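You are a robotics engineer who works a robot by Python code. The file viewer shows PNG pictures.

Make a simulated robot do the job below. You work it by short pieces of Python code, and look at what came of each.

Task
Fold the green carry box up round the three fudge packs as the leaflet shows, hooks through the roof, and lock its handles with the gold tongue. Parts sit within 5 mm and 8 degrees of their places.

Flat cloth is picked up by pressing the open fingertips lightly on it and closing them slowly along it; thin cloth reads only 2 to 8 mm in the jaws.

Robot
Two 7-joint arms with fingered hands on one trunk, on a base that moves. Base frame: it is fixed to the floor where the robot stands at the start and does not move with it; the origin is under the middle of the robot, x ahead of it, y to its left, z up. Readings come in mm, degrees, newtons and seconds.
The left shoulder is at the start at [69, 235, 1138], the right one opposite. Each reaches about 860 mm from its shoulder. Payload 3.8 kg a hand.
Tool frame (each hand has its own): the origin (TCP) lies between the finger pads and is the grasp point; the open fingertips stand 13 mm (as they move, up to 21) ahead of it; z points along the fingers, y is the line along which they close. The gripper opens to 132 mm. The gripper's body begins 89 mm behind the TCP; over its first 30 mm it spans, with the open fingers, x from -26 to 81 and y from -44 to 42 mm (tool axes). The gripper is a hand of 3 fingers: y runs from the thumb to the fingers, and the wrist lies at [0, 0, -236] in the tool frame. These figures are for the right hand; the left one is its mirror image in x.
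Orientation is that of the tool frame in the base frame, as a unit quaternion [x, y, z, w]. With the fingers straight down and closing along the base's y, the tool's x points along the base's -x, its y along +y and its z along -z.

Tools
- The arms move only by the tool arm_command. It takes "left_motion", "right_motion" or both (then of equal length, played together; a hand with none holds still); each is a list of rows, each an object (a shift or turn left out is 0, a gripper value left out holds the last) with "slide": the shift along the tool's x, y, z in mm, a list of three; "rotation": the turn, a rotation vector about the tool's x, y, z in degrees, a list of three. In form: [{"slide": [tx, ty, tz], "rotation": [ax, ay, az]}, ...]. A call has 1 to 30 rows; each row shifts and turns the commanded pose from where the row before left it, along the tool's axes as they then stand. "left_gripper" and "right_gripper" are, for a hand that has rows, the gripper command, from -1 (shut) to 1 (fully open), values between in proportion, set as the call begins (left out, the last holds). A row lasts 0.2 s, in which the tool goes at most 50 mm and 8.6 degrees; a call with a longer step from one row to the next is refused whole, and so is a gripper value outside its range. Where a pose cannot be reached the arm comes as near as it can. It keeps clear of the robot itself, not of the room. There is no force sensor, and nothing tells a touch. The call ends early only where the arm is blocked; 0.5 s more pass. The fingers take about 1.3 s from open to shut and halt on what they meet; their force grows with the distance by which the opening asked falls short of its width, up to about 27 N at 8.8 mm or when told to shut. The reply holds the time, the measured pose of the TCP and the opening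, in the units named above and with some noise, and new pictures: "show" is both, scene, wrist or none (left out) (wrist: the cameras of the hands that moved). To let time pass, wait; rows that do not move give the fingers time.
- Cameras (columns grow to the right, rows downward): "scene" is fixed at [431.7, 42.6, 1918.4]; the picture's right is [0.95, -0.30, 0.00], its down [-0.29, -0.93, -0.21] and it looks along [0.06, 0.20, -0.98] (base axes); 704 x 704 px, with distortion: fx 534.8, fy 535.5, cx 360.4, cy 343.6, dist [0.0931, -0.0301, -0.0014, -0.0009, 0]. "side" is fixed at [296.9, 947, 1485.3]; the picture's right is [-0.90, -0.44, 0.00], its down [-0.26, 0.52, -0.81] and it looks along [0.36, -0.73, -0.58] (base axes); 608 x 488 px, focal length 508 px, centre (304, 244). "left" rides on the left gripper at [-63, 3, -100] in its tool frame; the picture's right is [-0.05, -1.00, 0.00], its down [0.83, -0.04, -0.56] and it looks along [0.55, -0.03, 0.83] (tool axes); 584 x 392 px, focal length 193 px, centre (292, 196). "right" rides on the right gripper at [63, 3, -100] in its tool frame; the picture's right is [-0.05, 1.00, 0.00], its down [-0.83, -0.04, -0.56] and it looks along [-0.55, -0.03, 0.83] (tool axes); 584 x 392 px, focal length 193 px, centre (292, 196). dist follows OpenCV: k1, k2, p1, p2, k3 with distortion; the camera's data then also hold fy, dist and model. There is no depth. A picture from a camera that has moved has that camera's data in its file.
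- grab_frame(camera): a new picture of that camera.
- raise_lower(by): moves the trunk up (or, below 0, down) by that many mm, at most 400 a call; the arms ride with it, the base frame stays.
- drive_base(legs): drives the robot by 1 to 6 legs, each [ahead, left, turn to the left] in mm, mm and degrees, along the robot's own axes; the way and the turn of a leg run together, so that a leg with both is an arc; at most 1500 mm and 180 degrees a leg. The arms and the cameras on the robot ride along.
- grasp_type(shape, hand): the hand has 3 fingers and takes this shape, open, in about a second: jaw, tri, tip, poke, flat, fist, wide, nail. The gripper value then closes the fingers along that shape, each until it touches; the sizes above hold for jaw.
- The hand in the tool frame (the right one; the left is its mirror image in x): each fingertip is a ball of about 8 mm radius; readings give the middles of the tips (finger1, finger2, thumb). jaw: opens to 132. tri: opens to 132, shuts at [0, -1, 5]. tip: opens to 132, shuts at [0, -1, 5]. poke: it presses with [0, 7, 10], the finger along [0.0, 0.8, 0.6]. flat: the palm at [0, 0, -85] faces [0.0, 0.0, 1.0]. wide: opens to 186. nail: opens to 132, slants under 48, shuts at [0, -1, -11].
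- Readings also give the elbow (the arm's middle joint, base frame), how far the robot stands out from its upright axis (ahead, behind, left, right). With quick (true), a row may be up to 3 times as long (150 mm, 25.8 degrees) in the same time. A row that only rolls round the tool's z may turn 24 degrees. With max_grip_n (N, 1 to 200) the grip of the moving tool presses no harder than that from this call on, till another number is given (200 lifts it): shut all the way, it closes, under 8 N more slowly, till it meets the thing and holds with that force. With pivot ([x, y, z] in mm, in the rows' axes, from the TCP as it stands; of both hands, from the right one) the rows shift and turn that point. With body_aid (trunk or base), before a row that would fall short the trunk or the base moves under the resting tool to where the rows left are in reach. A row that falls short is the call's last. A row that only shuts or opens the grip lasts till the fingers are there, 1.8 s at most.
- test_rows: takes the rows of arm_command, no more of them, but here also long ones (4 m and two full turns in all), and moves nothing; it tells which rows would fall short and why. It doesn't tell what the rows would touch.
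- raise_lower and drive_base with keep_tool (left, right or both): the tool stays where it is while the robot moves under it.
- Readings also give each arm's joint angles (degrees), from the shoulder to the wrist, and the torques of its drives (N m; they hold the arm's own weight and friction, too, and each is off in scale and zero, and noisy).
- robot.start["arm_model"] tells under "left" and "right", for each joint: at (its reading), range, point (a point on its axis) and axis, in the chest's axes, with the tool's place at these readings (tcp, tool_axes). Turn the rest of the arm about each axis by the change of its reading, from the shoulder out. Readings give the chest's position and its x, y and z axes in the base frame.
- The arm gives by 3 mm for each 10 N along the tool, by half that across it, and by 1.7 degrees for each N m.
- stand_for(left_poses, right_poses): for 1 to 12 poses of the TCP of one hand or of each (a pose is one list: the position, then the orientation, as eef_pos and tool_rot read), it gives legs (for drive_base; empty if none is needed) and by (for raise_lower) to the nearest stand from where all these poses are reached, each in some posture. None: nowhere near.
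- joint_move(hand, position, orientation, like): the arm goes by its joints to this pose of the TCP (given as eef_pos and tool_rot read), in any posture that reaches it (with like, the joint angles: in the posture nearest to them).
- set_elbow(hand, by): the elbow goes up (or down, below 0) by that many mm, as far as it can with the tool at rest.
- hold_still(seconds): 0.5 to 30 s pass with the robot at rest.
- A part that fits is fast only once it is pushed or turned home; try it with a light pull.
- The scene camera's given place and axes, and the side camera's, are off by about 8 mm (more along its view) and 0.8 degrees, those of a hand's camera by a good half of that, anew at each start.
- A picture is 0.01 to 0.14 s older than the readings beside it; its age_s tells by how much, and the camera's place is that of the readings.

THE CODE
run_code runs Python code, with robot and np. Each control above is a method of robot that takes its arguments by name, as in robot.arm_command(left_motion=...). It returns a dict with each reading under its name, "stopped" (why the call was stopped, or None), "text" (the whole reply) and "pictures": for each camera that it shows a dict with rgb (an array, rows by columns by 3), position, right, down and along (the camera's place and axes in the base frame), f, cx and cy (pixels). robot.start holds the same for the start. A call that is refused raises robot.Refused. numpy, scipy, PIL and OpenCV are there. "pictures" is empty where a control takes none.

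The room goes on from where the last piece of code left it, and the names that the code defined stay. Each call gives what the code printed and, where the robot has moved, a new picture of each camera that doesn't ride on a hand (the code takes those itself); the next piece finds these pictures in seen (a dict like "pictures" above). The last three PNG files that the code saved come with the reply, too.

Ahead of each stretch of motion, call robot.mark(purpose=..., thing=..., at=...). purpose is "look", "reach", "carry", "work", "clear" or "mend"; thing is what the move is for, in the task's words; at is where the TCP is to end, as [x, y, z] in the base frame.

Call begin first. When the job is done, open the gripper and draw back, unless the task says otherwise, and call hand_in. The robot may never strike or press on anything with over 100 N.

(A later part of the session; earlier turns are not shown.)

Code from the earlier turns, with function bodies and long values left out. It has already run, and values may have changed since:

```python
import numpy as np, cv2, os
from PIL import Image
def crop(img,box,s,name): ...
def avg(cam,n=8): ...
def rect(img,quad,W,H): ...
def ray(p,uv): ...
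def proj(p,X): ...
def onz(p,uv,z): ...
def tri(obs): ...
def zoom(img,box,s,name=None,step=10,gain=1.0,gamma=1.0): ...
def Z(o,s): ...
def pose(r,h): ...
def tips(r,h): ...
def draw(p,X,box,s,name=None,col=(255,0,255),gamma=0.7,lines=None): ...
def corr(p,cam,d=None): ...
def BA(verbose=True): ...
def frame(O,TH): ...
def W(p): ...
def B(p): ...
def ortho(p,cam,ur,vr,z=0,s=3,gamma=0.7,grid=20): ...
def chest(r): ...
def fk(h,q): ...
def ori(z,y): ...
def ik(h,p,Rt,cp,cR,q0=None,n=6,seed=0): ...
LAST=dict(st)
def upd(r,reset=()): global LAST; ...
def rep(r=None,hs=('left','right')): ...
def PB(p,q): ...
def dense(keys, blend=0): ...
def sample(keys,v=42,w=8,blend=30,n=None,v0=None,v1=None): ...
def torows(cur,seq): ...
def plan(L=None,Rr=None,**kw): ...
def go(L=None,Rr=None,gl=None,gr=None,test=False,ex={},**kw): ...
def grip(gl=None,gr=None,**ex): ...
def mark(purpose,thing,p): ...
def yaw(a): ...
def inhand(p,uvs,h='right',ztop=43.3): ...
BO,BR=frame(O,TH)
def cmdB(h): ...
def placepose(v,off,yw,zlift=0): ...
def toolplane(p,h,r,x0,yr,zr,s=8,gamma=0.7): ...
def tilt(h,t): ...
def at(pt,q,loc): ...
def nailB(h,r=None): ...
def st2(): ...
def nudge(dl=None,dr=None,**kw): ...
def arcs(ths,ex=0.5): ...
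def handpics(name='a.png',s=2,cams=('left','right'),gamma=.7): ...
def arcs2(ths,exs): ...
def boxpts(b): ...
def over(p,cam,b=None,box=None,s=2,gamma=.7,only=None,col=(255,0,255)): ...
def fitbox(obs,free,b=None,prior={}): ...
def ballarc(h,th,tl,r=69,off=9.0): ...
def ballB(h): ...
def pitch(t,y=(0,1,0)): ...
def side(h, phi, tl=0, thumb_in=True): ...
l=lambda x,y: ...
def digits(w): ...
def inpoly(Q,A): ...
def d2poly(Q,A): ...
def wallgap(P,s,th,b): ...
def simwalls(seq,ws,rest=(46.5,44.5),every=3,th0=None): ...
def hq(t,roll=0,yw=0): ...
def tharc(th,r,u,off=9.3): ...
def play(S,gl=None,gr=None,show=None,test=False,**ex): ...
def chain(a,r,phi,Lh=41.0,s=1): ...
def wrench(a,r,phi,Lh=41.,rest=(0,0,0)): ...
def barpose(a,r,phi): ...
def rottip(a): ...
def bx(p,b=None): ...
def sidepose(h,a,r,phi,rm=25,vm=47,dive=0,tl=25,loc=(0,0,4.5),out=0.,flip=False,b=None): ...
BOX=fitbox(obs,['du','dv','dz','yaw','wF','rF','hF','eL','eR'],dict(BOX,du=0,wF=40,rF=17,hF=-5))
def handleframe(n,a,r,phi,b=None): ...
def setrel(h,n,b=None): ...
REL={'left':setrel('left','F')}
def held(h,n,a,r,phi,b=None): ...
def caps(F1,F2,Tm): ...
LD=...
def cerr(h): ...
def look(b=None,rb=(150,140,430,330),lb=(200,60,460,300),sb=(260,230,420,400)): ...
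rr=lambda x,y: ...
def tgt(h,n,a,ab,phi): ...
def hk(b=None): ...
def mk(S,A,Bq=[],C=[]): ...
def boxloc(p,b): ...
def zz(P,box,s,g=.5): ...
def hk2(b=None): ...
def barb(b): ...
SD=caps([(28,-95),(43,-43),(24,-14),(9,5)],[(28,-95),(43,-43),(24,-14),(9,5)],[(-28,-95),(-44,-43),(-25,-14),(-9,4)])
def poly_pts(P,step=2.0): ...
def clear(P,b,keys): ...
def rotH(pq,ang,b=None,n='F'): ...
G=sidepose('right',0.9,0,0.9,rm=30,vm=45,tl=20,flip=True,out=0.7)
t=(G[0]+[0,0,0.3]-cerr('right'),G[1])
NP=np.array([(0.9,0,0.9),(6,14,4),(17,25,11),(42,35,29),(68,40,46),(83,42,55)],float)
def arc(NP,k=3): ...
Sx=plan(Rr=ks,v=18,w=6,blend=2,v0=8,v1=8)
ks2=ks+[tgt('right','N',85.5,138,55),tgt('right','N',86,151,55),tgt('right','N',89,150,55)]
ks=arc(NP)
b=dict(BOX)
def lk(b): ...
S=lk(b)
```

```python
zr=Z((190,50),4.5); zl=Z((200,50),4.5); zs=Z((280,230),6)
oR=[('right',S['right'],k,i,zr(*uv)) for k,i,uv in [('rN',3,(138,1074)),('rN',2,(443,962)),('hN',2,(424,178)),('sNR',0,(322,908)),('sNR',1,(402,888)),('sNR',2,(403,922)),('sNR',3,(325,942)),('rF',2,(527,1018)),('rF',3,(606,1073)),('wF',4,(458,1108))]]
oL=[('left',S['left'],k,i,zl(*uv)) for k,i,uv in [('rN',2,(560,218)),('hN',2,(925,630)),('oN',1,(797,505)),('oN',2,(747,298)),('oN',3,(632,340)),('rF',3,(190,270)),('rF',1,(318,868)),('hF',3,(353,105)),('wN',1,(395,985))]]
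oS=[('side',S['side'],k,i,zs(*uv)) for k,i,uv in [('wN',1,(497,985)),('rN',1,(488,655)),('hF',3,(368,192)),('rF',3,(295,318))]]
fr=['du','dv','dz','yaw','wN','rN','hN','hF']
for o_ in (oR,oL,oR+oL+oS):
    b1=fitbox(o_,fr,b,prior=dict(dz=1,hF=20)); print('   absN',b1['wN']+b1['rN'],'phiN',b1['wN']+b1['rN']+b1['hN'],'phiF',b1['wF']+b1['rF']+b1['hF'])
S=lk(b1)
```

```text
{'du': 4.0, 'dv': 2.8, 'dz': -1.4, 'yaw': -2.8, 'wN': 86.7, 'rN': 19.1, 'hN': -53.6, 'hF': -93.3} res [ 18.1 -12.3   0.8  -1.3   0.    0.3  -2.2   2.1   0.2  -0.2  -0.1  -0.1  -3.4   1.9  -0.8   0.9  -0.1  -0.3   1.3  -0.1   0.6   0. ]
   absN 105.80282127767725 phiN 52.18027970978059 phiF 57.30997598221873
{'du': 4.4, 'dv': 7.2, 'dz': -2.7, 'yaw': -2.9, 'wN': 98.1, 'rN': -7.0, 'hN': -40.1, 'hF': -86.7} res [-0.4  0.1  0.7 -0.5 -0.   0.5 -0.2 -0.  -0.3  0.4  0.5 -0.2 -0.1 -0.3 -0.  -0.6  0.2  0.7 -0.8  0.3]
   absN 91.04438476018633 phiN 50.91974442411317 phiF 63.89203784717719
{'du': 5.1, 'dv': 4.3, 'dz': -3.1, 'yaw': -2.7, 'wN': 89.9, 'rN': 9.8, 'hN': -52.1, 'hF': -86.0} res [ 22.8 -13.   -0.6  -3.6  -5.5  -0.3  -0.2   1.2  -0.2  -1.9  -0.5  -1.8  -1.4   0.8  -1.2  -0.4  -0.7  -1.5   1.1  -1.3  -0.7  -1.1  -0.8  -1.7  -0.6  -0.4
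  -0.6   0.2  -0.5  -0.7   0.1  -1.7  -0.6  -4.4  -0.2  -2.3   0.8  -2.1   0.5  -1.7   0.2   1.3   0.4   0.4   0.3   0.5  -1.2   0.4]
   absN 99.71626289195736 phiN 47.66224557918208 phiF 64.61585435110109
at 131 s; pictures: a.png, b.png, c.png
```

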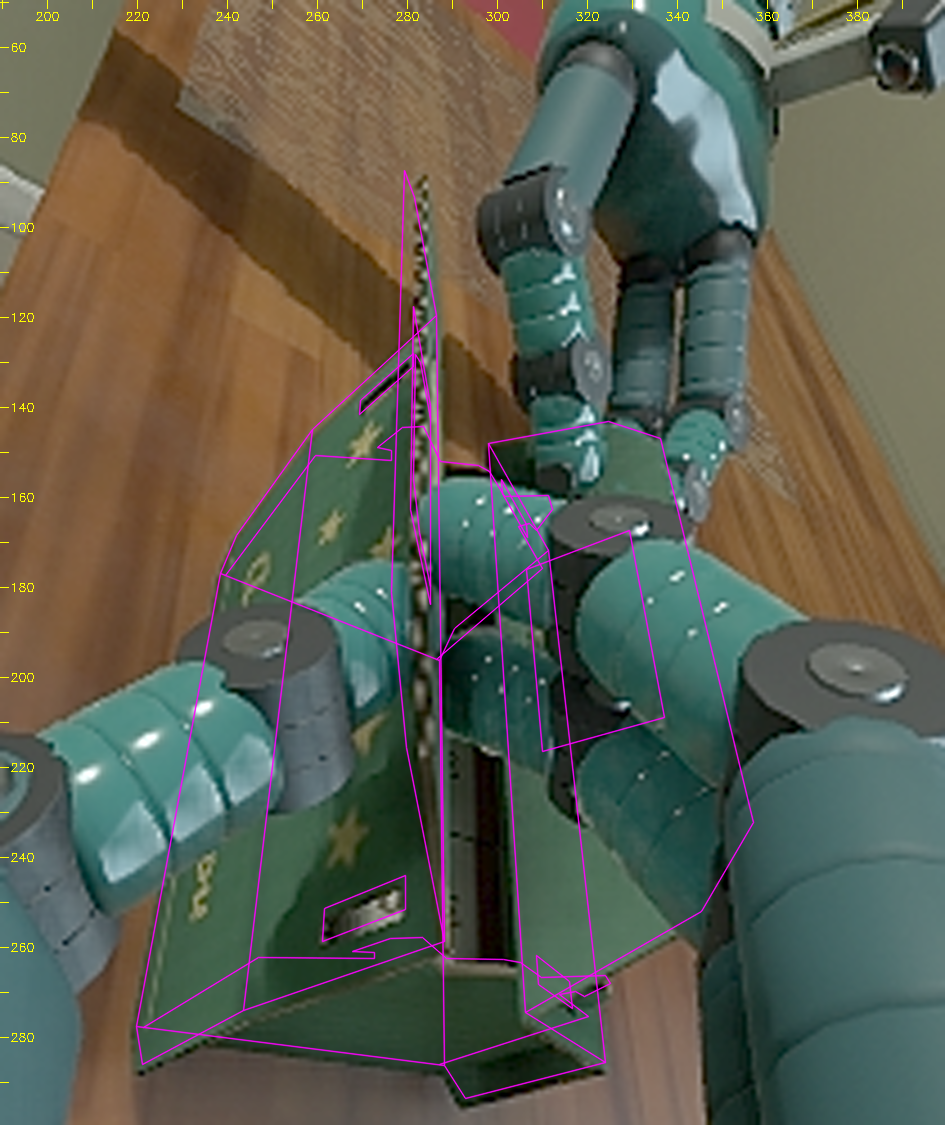

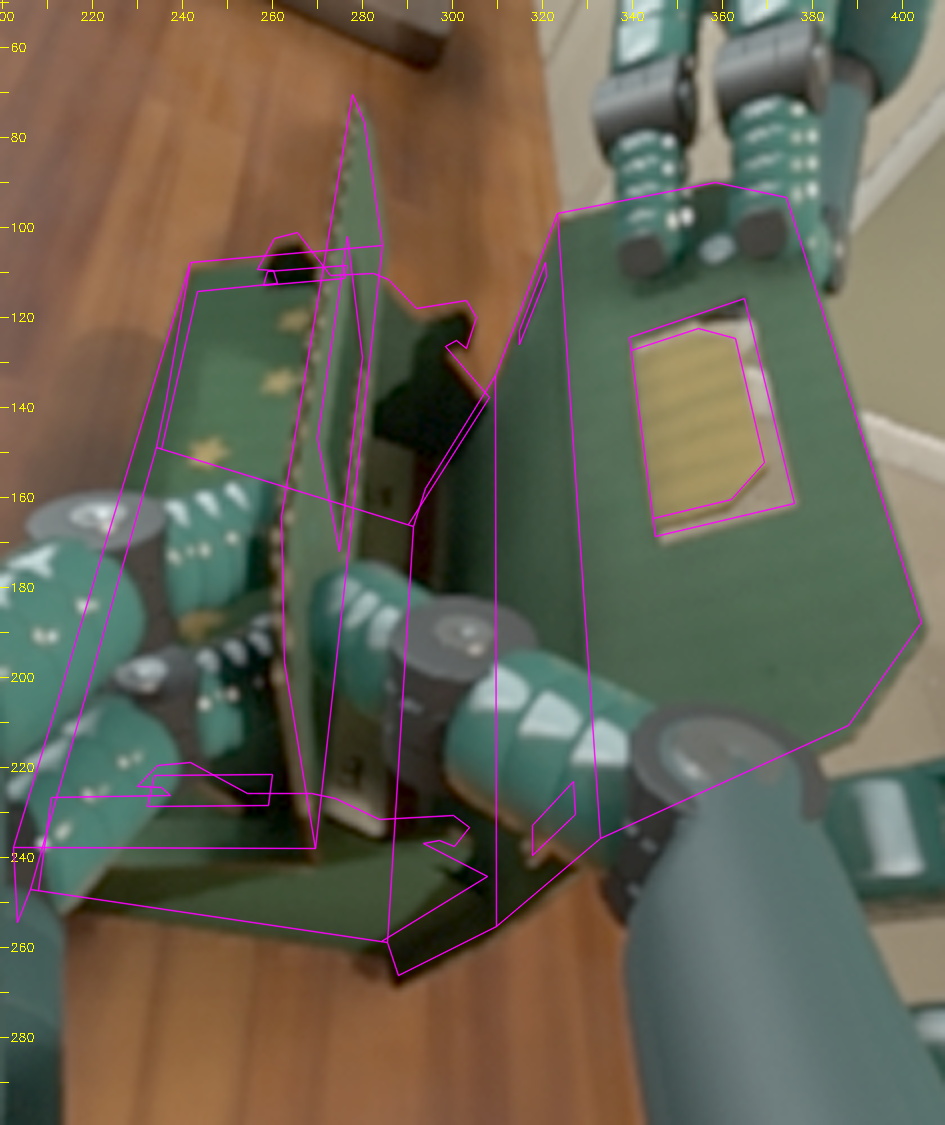

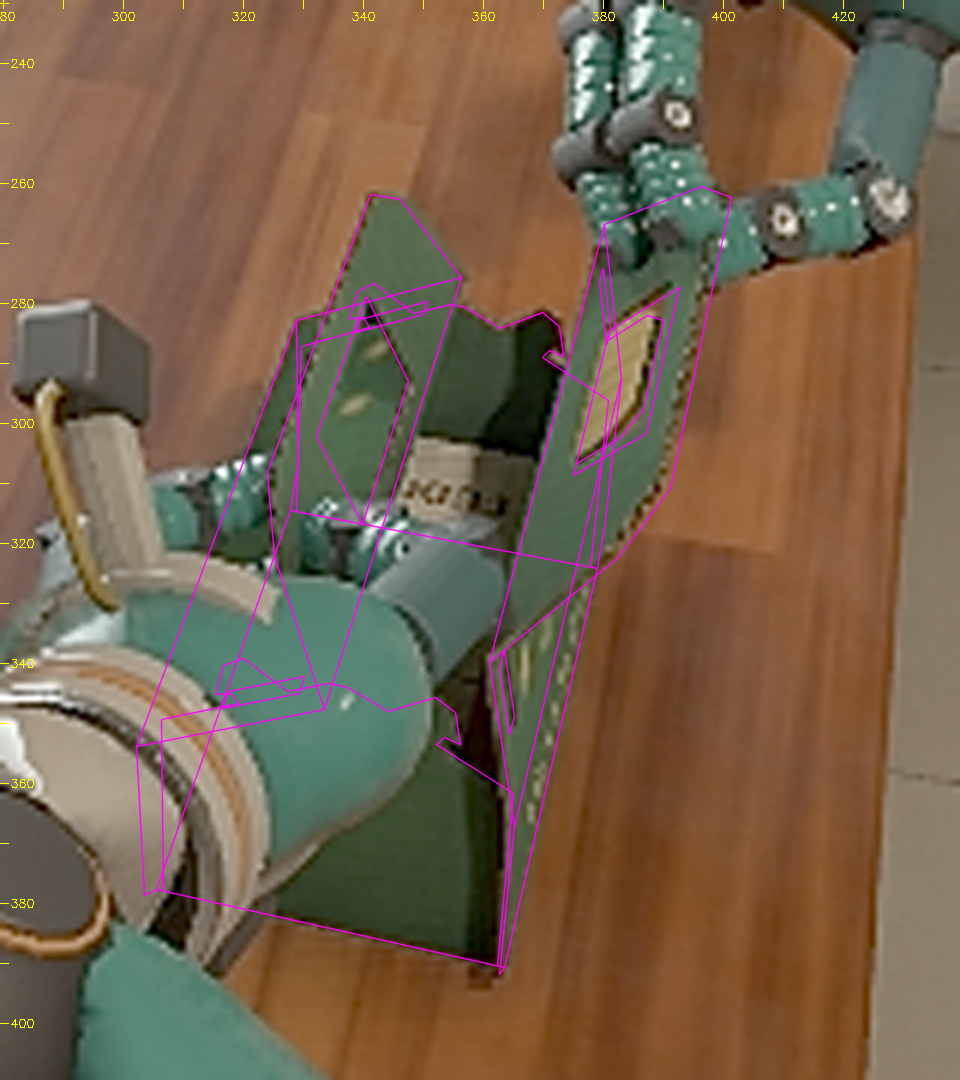

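```python
oR=[('right',S['right'],k,i,zr(*uv)) for k,i,uv in [('wN',4,(138,1074)),('rN',2,(443,962)),('hN',2,(424,178)),('sNR',0,(322,908)),('sNR',1,(402,888)),('sNR',2,(403,922)),('sNR',3,(325,942)),('rF',2,(527,1018)),('rF',3,(606,1073)),('wF',4,(458,1108)),('sNL',3,(362,405)),('sNL',2,(410,362))]]
bR=fitbox(oR,['du','dv','dz','yaw','wN','rN','hN'],b1,prior=dict(dz=1)); print(bR['wN']+bR['rN'],bR['wN']+bR['rN']+bR['hN'])
b2=fitbox(oR+oL+oS,fr,b1,prior=dict(dz=1,hF=20)); print(b2['wN']+b2['rN'],b2['wN']+b2['rN']+b2['hN'])
print(setrel('right','N',bR)[0],setrel('right','N',b2)[0],REL['right'][0],LAST['right_joint torques'],LAST['left_joint torques'])
```

```text
{'du': 5.0, 'dv': 2.5, 'dz': -3.5, 'yaw': -2.9, 'wN': 89.5, 'rN': 11.3, 'hN': -49.0} res [ 0.2 -0.3  0.2 -1.8 -0.  -0.2 -0.   2.3  0.5 -0.4  0.1 -0.3 -1.3  2.  -0.8  1.1 -0.2 -0.2  1.3 -0.3 -0.3  0.3  1.  -0.5 -0.4]
100.78204916213262 51.761059487860706
{'du': 4.8, 'dv': 3.6, 'dz': -4.0, 'yaw': -2.8, 'wN': 91.5, 'rN': 6.0, 'hN': -49.5, 'hF': -86.1} res [ 0.5 -1.3 -0.9 -3.5 -4.9 -1.1  0.7  1.4 -0.  -1.8 -0.4 -1.7 -0.4  1.1 -1.3 -0.2 -0.8 -1.4  1.  -1.4 -0.2  0.1  0.3 -1.2 -0.5 -0.7 -1.3 -2.1 -0.9 -0.4 -0.7
  0.4 -0.5 -0.4  0.3 -1.4 -0.7 -4.9 -0.2 -1.5  0.5 -2.6  0.4 -1.7  0.6  1.3  0.6  0.7  0.6  0.7 -0.9 -0. ]
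97.45889583062164 47.987406599354905
[-33.4 -44.4  -2.1] [-32.9 -45.3   0.9] [-32.6 -47.3  -0.6] [10.04, 4.3, 3.15, -1.68, 0.21, -0.56, -0.01] [15.15, 6.28, 3.77, 3.11, 0.42, 0.62, 0.12]
at 131 s; pictures: none, as the robot has not moved
```

```python
BOX.update(bR); BOX.update(hF=-86.1)
REL['right']=setrel('right','N')
ks=[tgt('right','N',87.5,113,53),tgt('right','N',85,126,54)]; print(ks[-1][0],cmdB('right')[0])
mark('work','near roof onto the hooks',ks[-1][0])
r=go(Rr=ks,n=5,blend=2); rep(hs=['left'])
print(LAST['right_fingertips'],LAST['left_fingertips'],LAST['right_joint torques'],LAST['left_joint torques'])
b=dict(BOX); b.update(wN=85,rN=41,hN=54-126)
S=lk(b)
```

```text
[-37.8 -41.3 114.1] [-54.1 -40.5 122.2]
t 132.3 stopped None
right: B[-35.1 -41.3 123.5] z[0.26, 0.93, -0.27] y[0.8, -0.05, 0.59] w 0.0 J [ 87.4  71.4 -69.2 112.1 143.5 -16.2  -7.1] err [ 2.7 -0.   9.3] 0.9
t 132.3 stopped None
left: B[  7.1  55.1 108.1] z[-0.15, -0.91, -0.4] y[0.94, -0.01, -0.33] w 7.4 J [  74.8   48.6  -28.5   71.6  -55.8   82.7 -136.1] err [4.2 0.4 3.1] 0.4
[[12.2, 6.1, 4.8], [-11.5, 8.3, 5.4], [0.2, -5.2, 3.5]] [[-11.1, 19.9, 3.7], [12.2, 16.4, 3.6], [0.4, 4.3, -1.0]] [9.84, 5.97, 4.24, -0.91, 0.16, -0.78, 0.03] [15.07, 6.82, 3.99, 2.7, 0.22, 0.22, 0.15]
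at 132 s; pictures: scene, side, a.png, b.png, c.png
```

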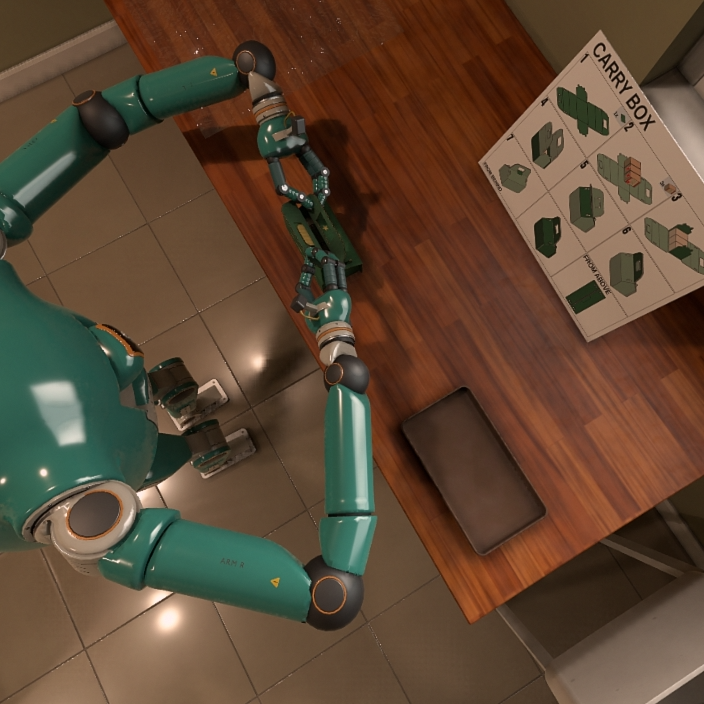

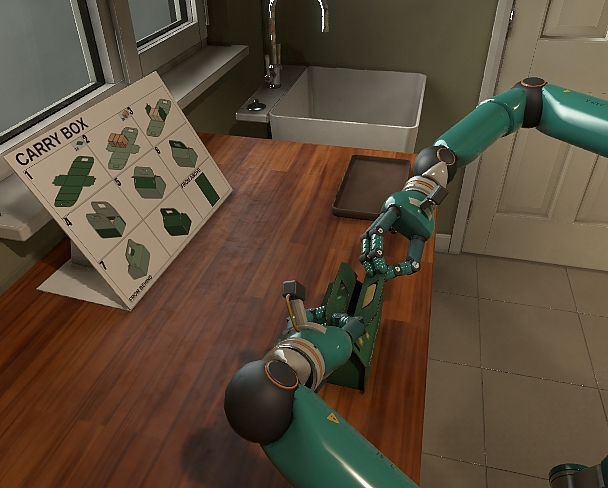

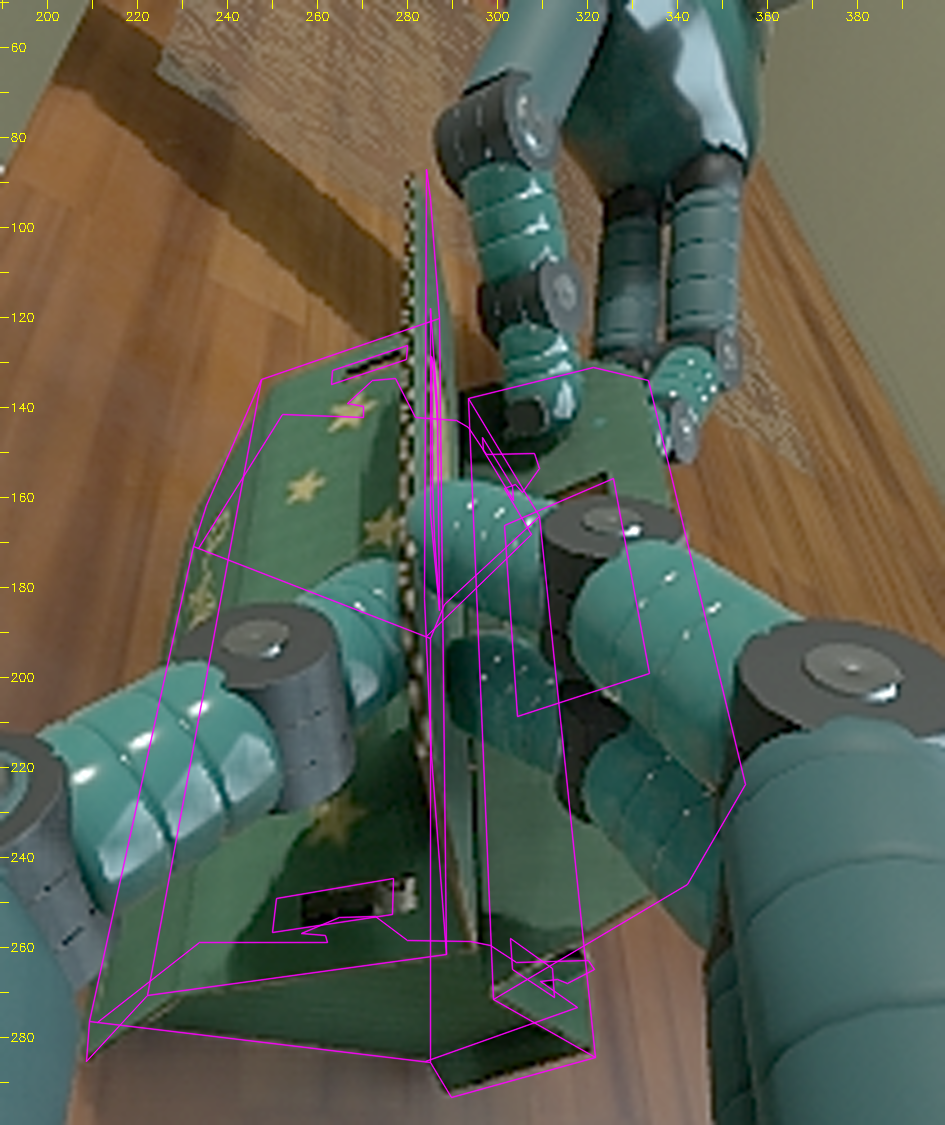

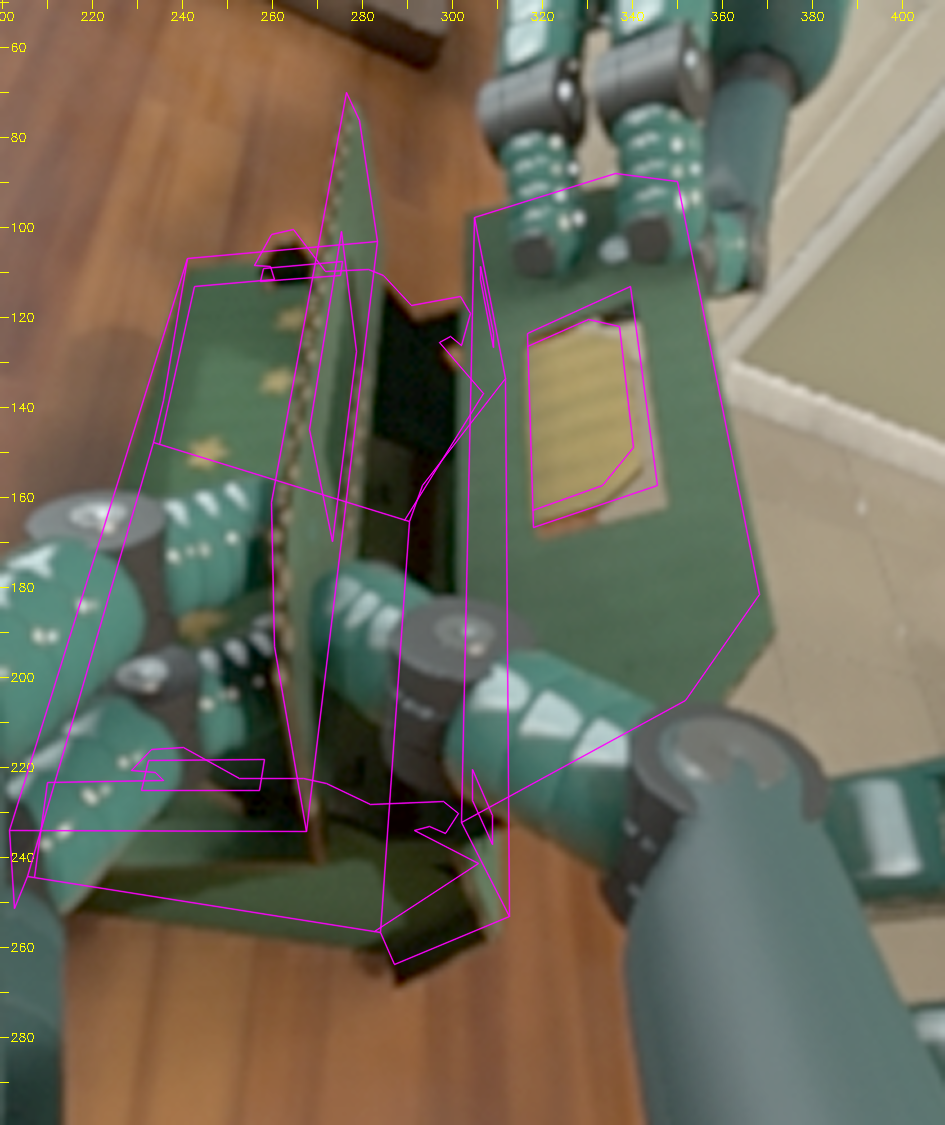

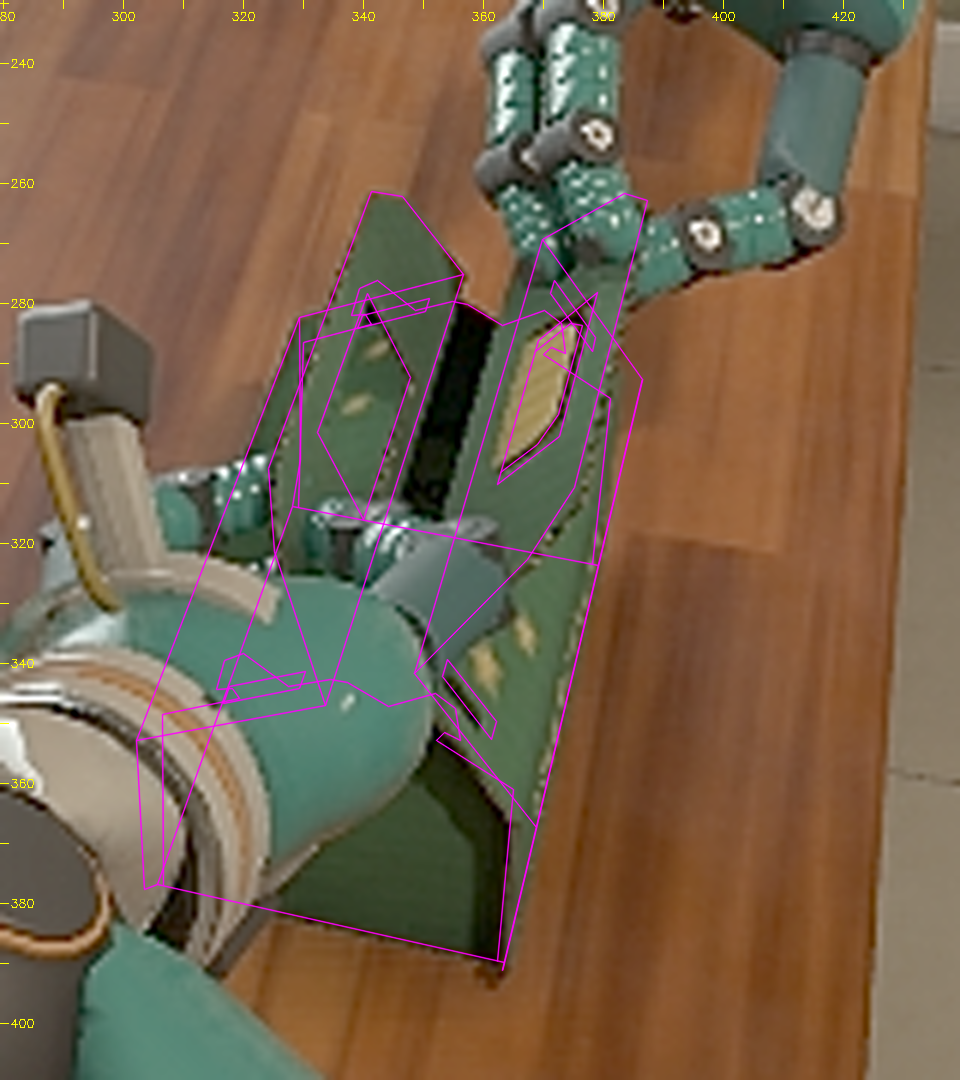

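```python
oR=[('right',S['right'],k,i,zr(*uv)) for k,i,uv in [('wN',4,(88,1058)),('rN',2,(478,952)),('hN',2,(410,175)),('sNR',0,(303,895)),('sNR',1,(415,877)),('sNR',2,(415,910)),('sNR',3,(300,925)),('rF',2,(497,997)),('rF',3,(596,1055)),('wF',4,(450,1096)),('rN',0,(265,378)),('sNL',3,(345,370)),('sNL',2,(408,346))]]
bR=fitbox(oR,['du','dv','dz','yaw','wN','rN','hN'],b,prior=dict(dz=1)); print(bR['wN']+bR['rN'],bR['wN']+bR['rN']+bR['hN'])
print(setrel('right','N',bR)[0],REL['right'][0])
S={c:avg(c,6) for c in ('right','left')}
Image.fromarray(over(S['right'],'right',bR,box=(200,210,340,305),s=9,gamma=.45)).save('a.png')
Image.fromarray(zz(S['right'],(235,105,315,165),14,.5)).save('b.png')
Image.fromarray(zz(S['left'],(260,200,340,275),12,.45)).save('c.png')
```

```text
{'du': 4.0, 'dv': 3.4, 'dz': -2.7, 'yaw': -2.3, 'wN': 88.9, 'rN': 36.9, 'hN': -78.7} res [ 0.4  0.1 -1.3 -0.1 -0.  -0.1 -0.7  0.5  0.4  0.1  0.4  0.5 -0.6  1.4 -0.6 -0.9  0.1 -1.2  0.4 -1.   1.3  0.4 -0.6  0.2  1.9 -0.2  0.7]
125.7909692386805 47.09248190163821
[-34.  -46.3   0.7] [-33.4 -44.4  -2.1]
at 132 s; pictures: a.png, b.png, c.png
```

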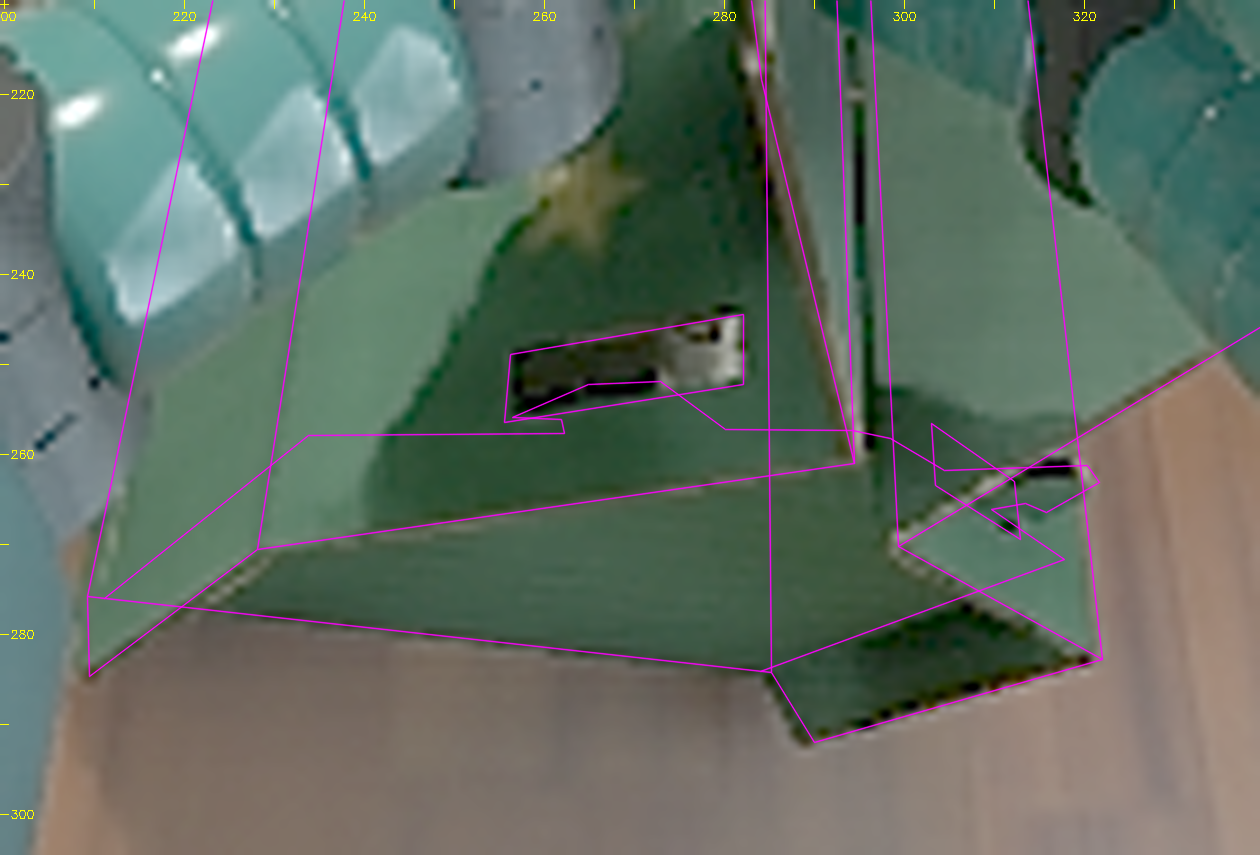

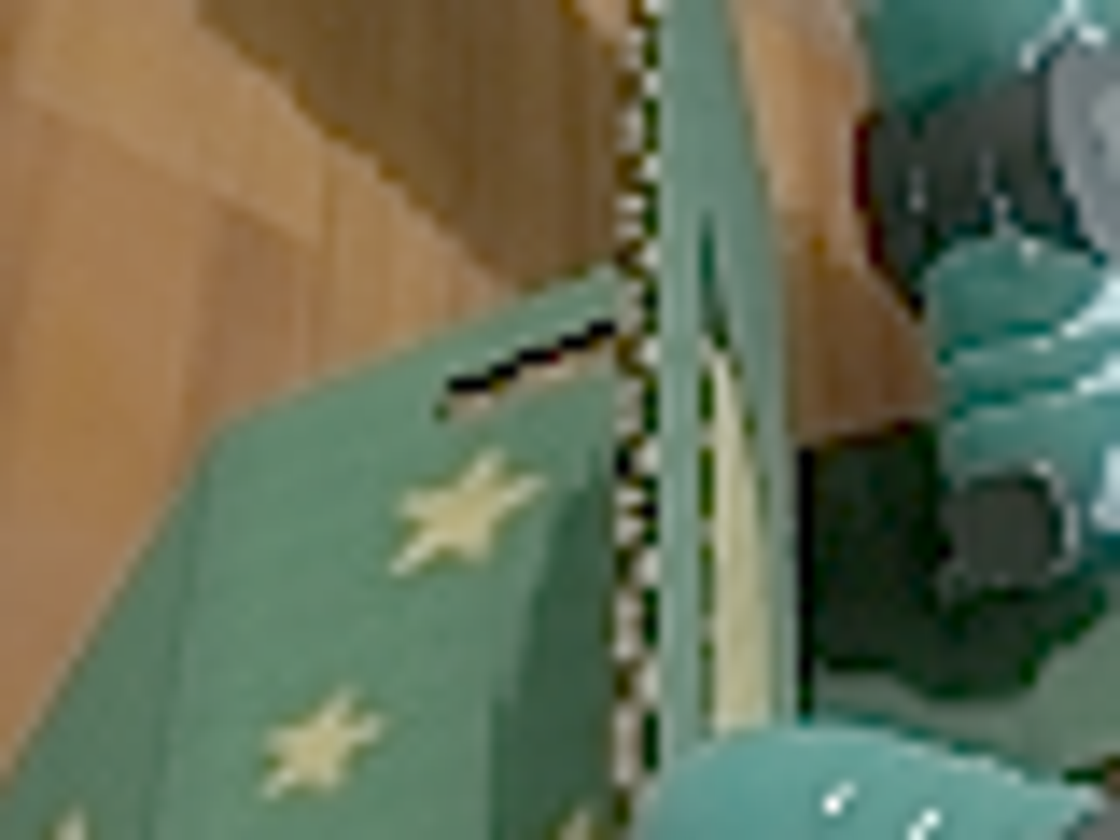

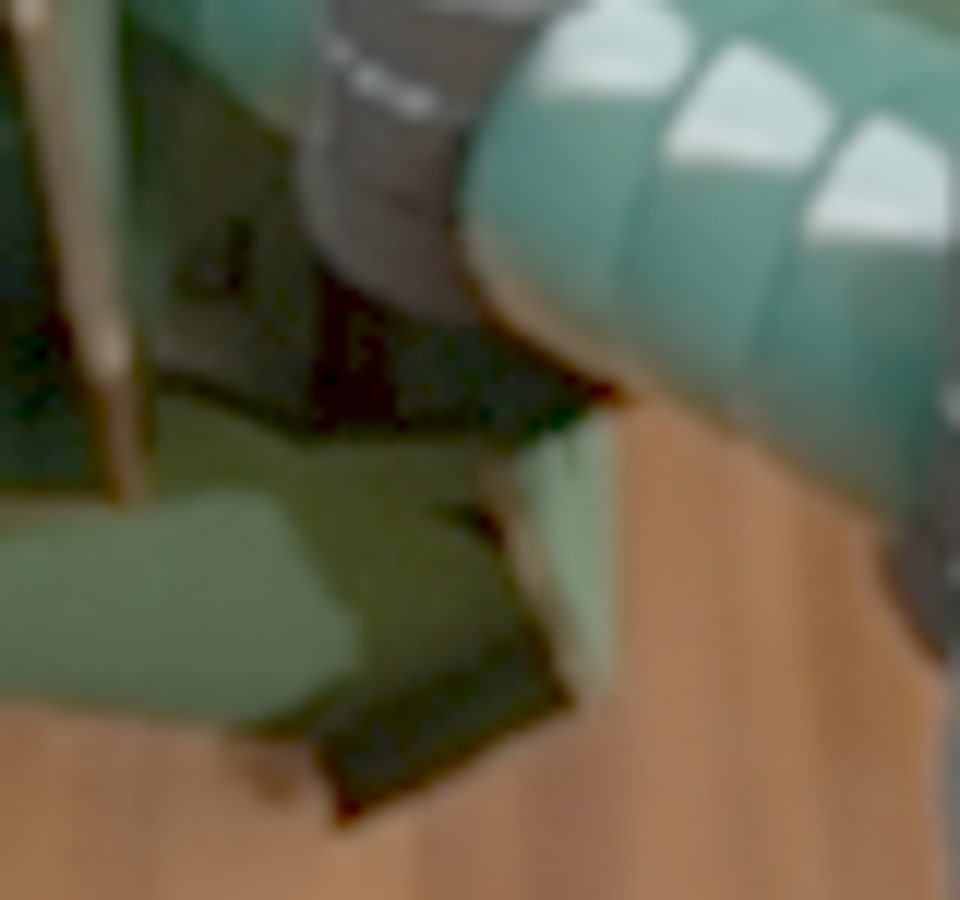

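```python
BOX.update(bR); REL['right']=setrel('right','N')
t=tgt('right','N',85.5,139,47.1); print(t[0]+cerr('right'))
t=(t[0]+[1.2,0,0.3],cmdB('right')[1])
mark('work','near roof onto the hooks',t[0])
r=go(Rr=[t],n=4); rep(hs=['left'])
print(LAST['right_fingertips'],LAST['left_fingertips'],LAST['right_joint torques'],LAST['left_joint torques'])
b=dict(BOX); b.update(wN=85.5,rN=139-85.5,hN=50-139)
def nk(b):
    S={c:avg(c,6) for c in ('right','left','side')}
    Image.fromarray(over(S['right'],'right',b,box=(200,210,340,305),s=9,gamma=.45)).save('a.png')
    Image.fromarray(np.hstack([zz(S['right'],(235,100,305,170),10,.5),zz(S['left'],(255,205,325,275),10,.45)])).save('b.png')
    Image.fromarray(np.hstack([zz(S['side'],(305,250,405,400),6,.5),zz(S['right'],(240,220,315,295),12,.4)])).save('c.png')
    return S
S=nk(b)
```

```text
[-30.2 -41.5 115.6]
t 133.4 stopped None
right: B[-28.2 -40.1 115.2] z[0.26, 0.93, -0.27] y[0.8, -0.05, 0.59] w 0.0 J [ 84.9  69.9 -66.9 110.3 140.9 -17.5  -6.2] err [3.5 1.4 8.7] 0.8
t 133.4 stopped None
left: B[  7.1  55.  108. ] z[-0.15, -0.91, -0.4] y[0.94, -0.01, -0.33] w 7.4 J [  74.8   48.7  -28.5   71.7  -55.8   82.7 -136. ] err [4.1 0.3 3. ] 0.4
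[[12.2, 6.1, 4.8], [-11.8, 8.9, 4.2], [0.2, -5.2, 3.5]] [[-11.1, 19.9, 3.7], [12.2, 16.4, 3.6], [0.4, 4.3, -1.0]] [10.76, 5.67, 5.45, -1.06, 0.34, -0.73, -0.03] [15.58, 6.92, 4.19, 2.88, 0.14, 0.12, 0.13]
at 133 s; pictures: scene, side, a.png, b.png, c.png
```

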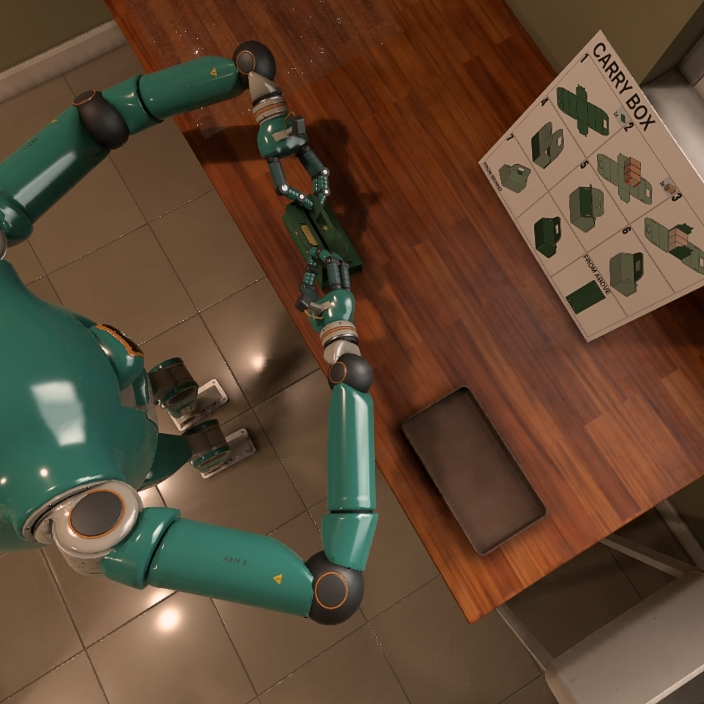

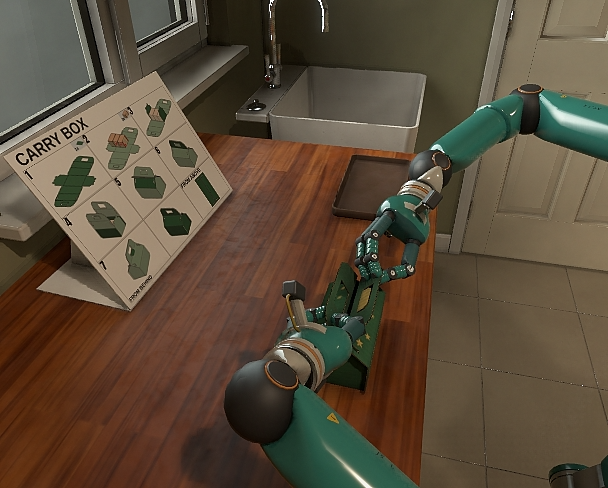

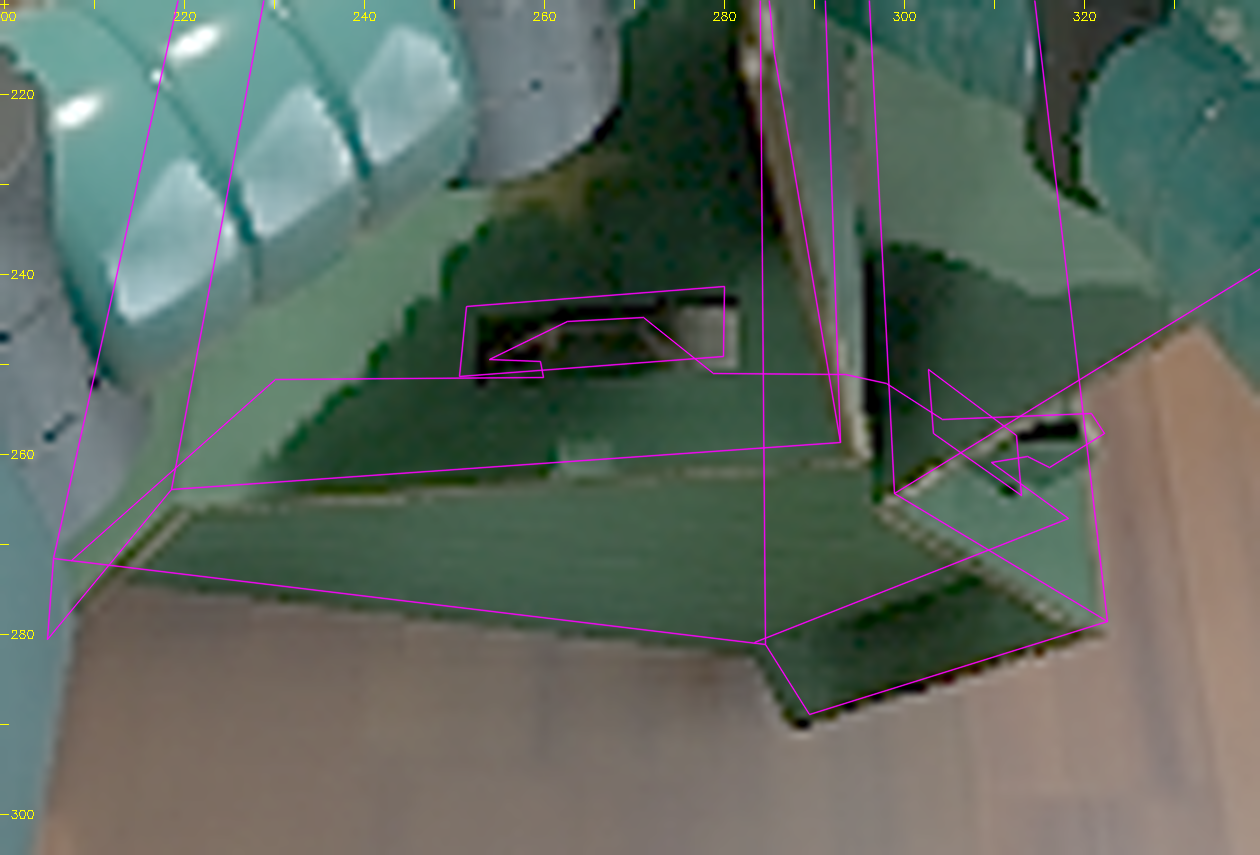

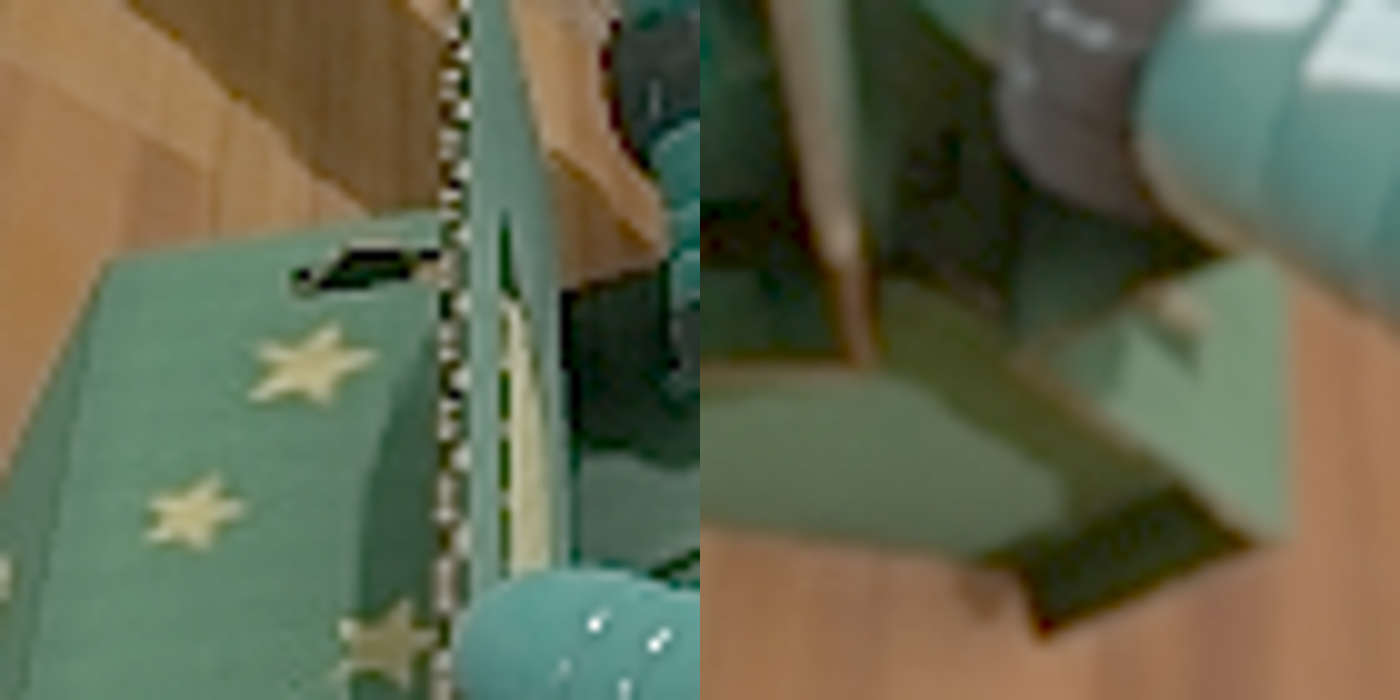

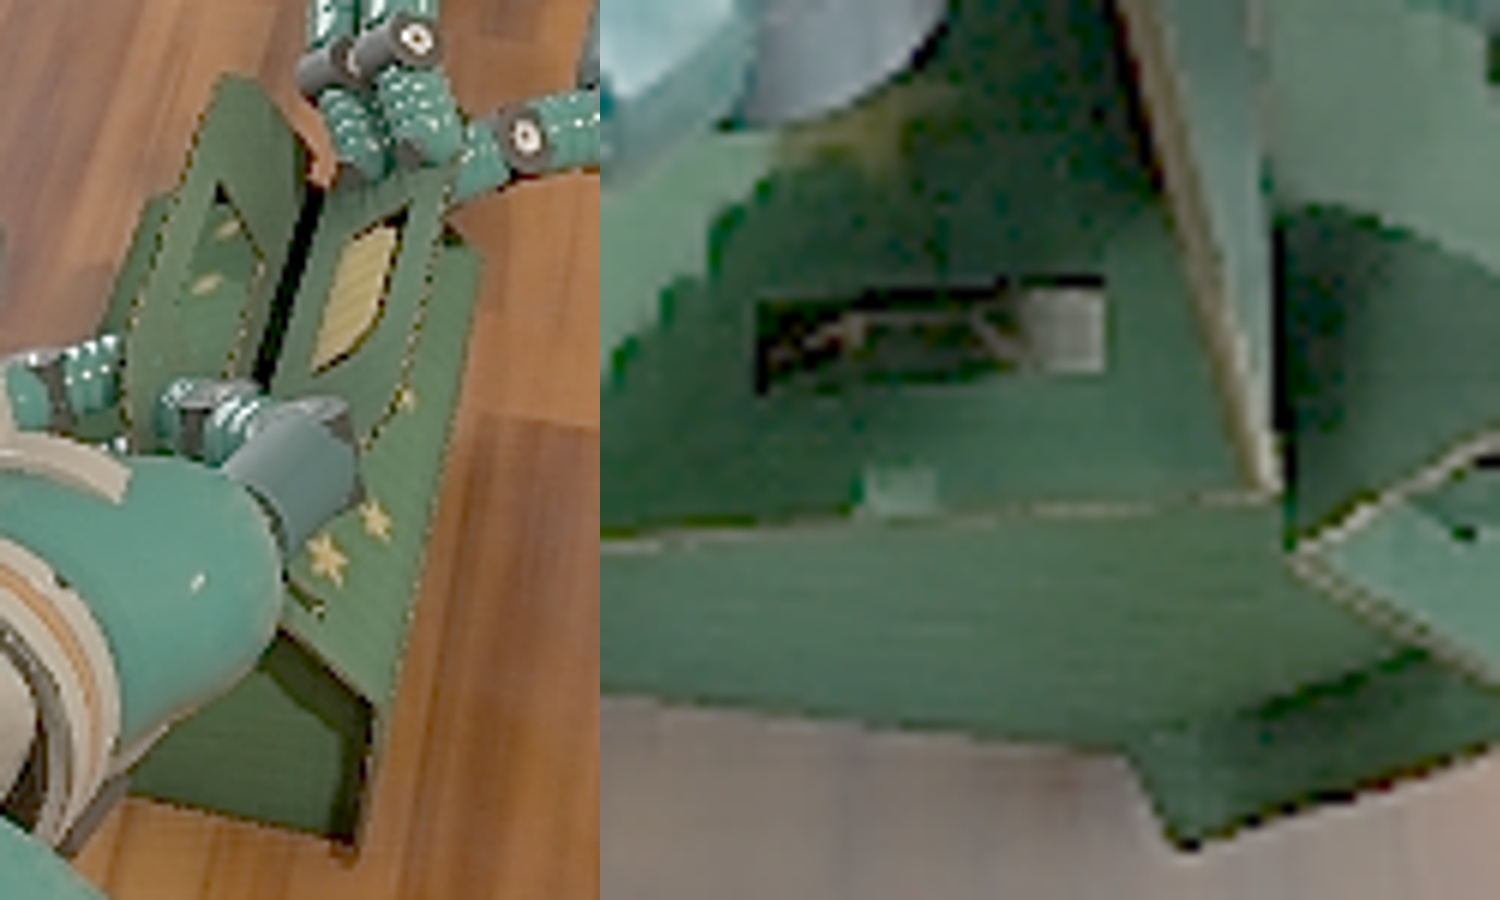

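```python
z9=Z((200,210),9); z10=Z((235,100),10)
oR=[('right',S['right'],k,i,z9(*uv)) for k,i,uv in [('rN',3,(185,513)),('rN',2,(868,460)),('sNR',0,(476,315)),('sNR',1,(738,297)),('sNR',2,(738,366)),('sNR',3,(474,382)),('rF',2,(878,505)),('rF',3,(1105,632)),('wF',4,(797,728)),('wF',5,(757,655))]]
oR+=[('right',S['right'],'rN',0,z10(108,262)),('right',S['right'],'hN',2,(280.8,89))]
bR=fitbox(oR,['du','dv','dz','yaw','wN','rN','hN'],b,prior=dict(dz=1)); print(bR['wN']+bR['rN'],bR['wN']+bR['rN']+bR['hN'])
BOX.update(bR); REL['right']=setrel('right','N'); print(REL['right'][0])
f=bR['wN']+bR['rN']+bR['hN']
for a,ab in ((85.5,146),(85.8,151.5),(88.5,150.7)):
    p,q=held('right','N',a,ab-a,f); bb=dict(BOX); bb.update(wN=a,rN=ab-a,hN=f-ab,hF=66-150.6)
    print(a,ab,p,clear(p+q.apply(SD),bb,['eR','hF','rF']),clear(B(pose(LAST,'left')[0])+(BR.inv()*pose(LAST,'left')[1]).apply(LD),bb,['hN','rN']))
```

```text
{'du': 2.4, 'dv': 2.4, 'dz': -2.5, 'yaw': -2.4, 'wN': 88.0, 'rN': 50.7, 'hN': -92.1} res [-0.  -1.  -1.3 -0.3  0.5  0.6  0.1  0.3  0.1  0.5 -0.   0.9  0.3 -0.1 -0.6  0.   0.3 -0.5 -0.1 -0.3  0.5 -0.  -0.1 -0.4  0.3]
138.7244033742341 46.600612618811596
[-32.6 -43.7   1.1]
85.5 146 [-27.  -40.1 110. ] {'eR': 33.0, 'hF': 20.1, 'rF': 26.3} {'hN': 19.8, 'rN': 19.8}
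85.8 151.5 [-24.2 -40.2 105.9] {'eR': 28.8, 'hF': 15.9, 'rF': 21.4} {'hN': 18.7, 'rN': 18.7}
88.5 150.7 [-21.7 -40.4 106.7] {'eR': 27.6, 'hF': 13.9, 'rF': 20.9} {'hN': 16.2, 'rN': 16.2}
at 133 s; pictures: none, as the robot has not moved
```

```python
q=cmdB('right')[1]
ks=[(tgt('right','N',85.5,146,f)[0]+[-1,0,0],q),(tgt('right','N',85.8,151.5,f)[0]+[-0.7,0,-0.5],q)]
mark('work','near roof onto the hooks',ks[-1][0])
r=go(Rr=ks,n=4,blend=1); rep(hs=['left'])
print(LAST['right_fingertips'],LAST['left_fingertips'],LAST['right_joint torques'],LAST['left_joint torques'])
b=dict(BOX); b.update(wN=85.8,rN=151.5-85.8,hN=f-151.5)
S=nk(b)
```

```text
t 134.5 stopped None
right: B[-26.5 -40.7 105.6] z[0.26, 0.93, -0.27] y[0.8, -0.05, 0.59] w 0.0 J [ 83.1  68.9 -65.8 109.3 140.7 -18.1  -7.6] err [1.9 1.  8.8] 0.8
t 134.5 stopped None
left: B[  6.9  55.  108.1] z[-0.15, -0.91, -0.4] y[0.94, -0.01, -0.33] w 7.4 J [  74.8   48.6  -28.5   71.7  -55.8   82.7 -136.1] err [4.  0.2 3.1] 0.4
[[12.2, 6.1, 4.8], [-11.8, 8.9, 4.2], [0.2, -5.2, 3.5]] [[-11.1, 19.9, 3.7], [12.2, 16.4, 3.6], [0.4, 4.3, -1.0]] [9.6, 7.43, 4.18, -1.5, 0.23, -0.82, -0.01] [15.06, 7.01, 4.18, 2.69, 0.22, 0.16, 0.11]
at 135 s; pictures: scene, side, a.png, b.png, c.png
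```

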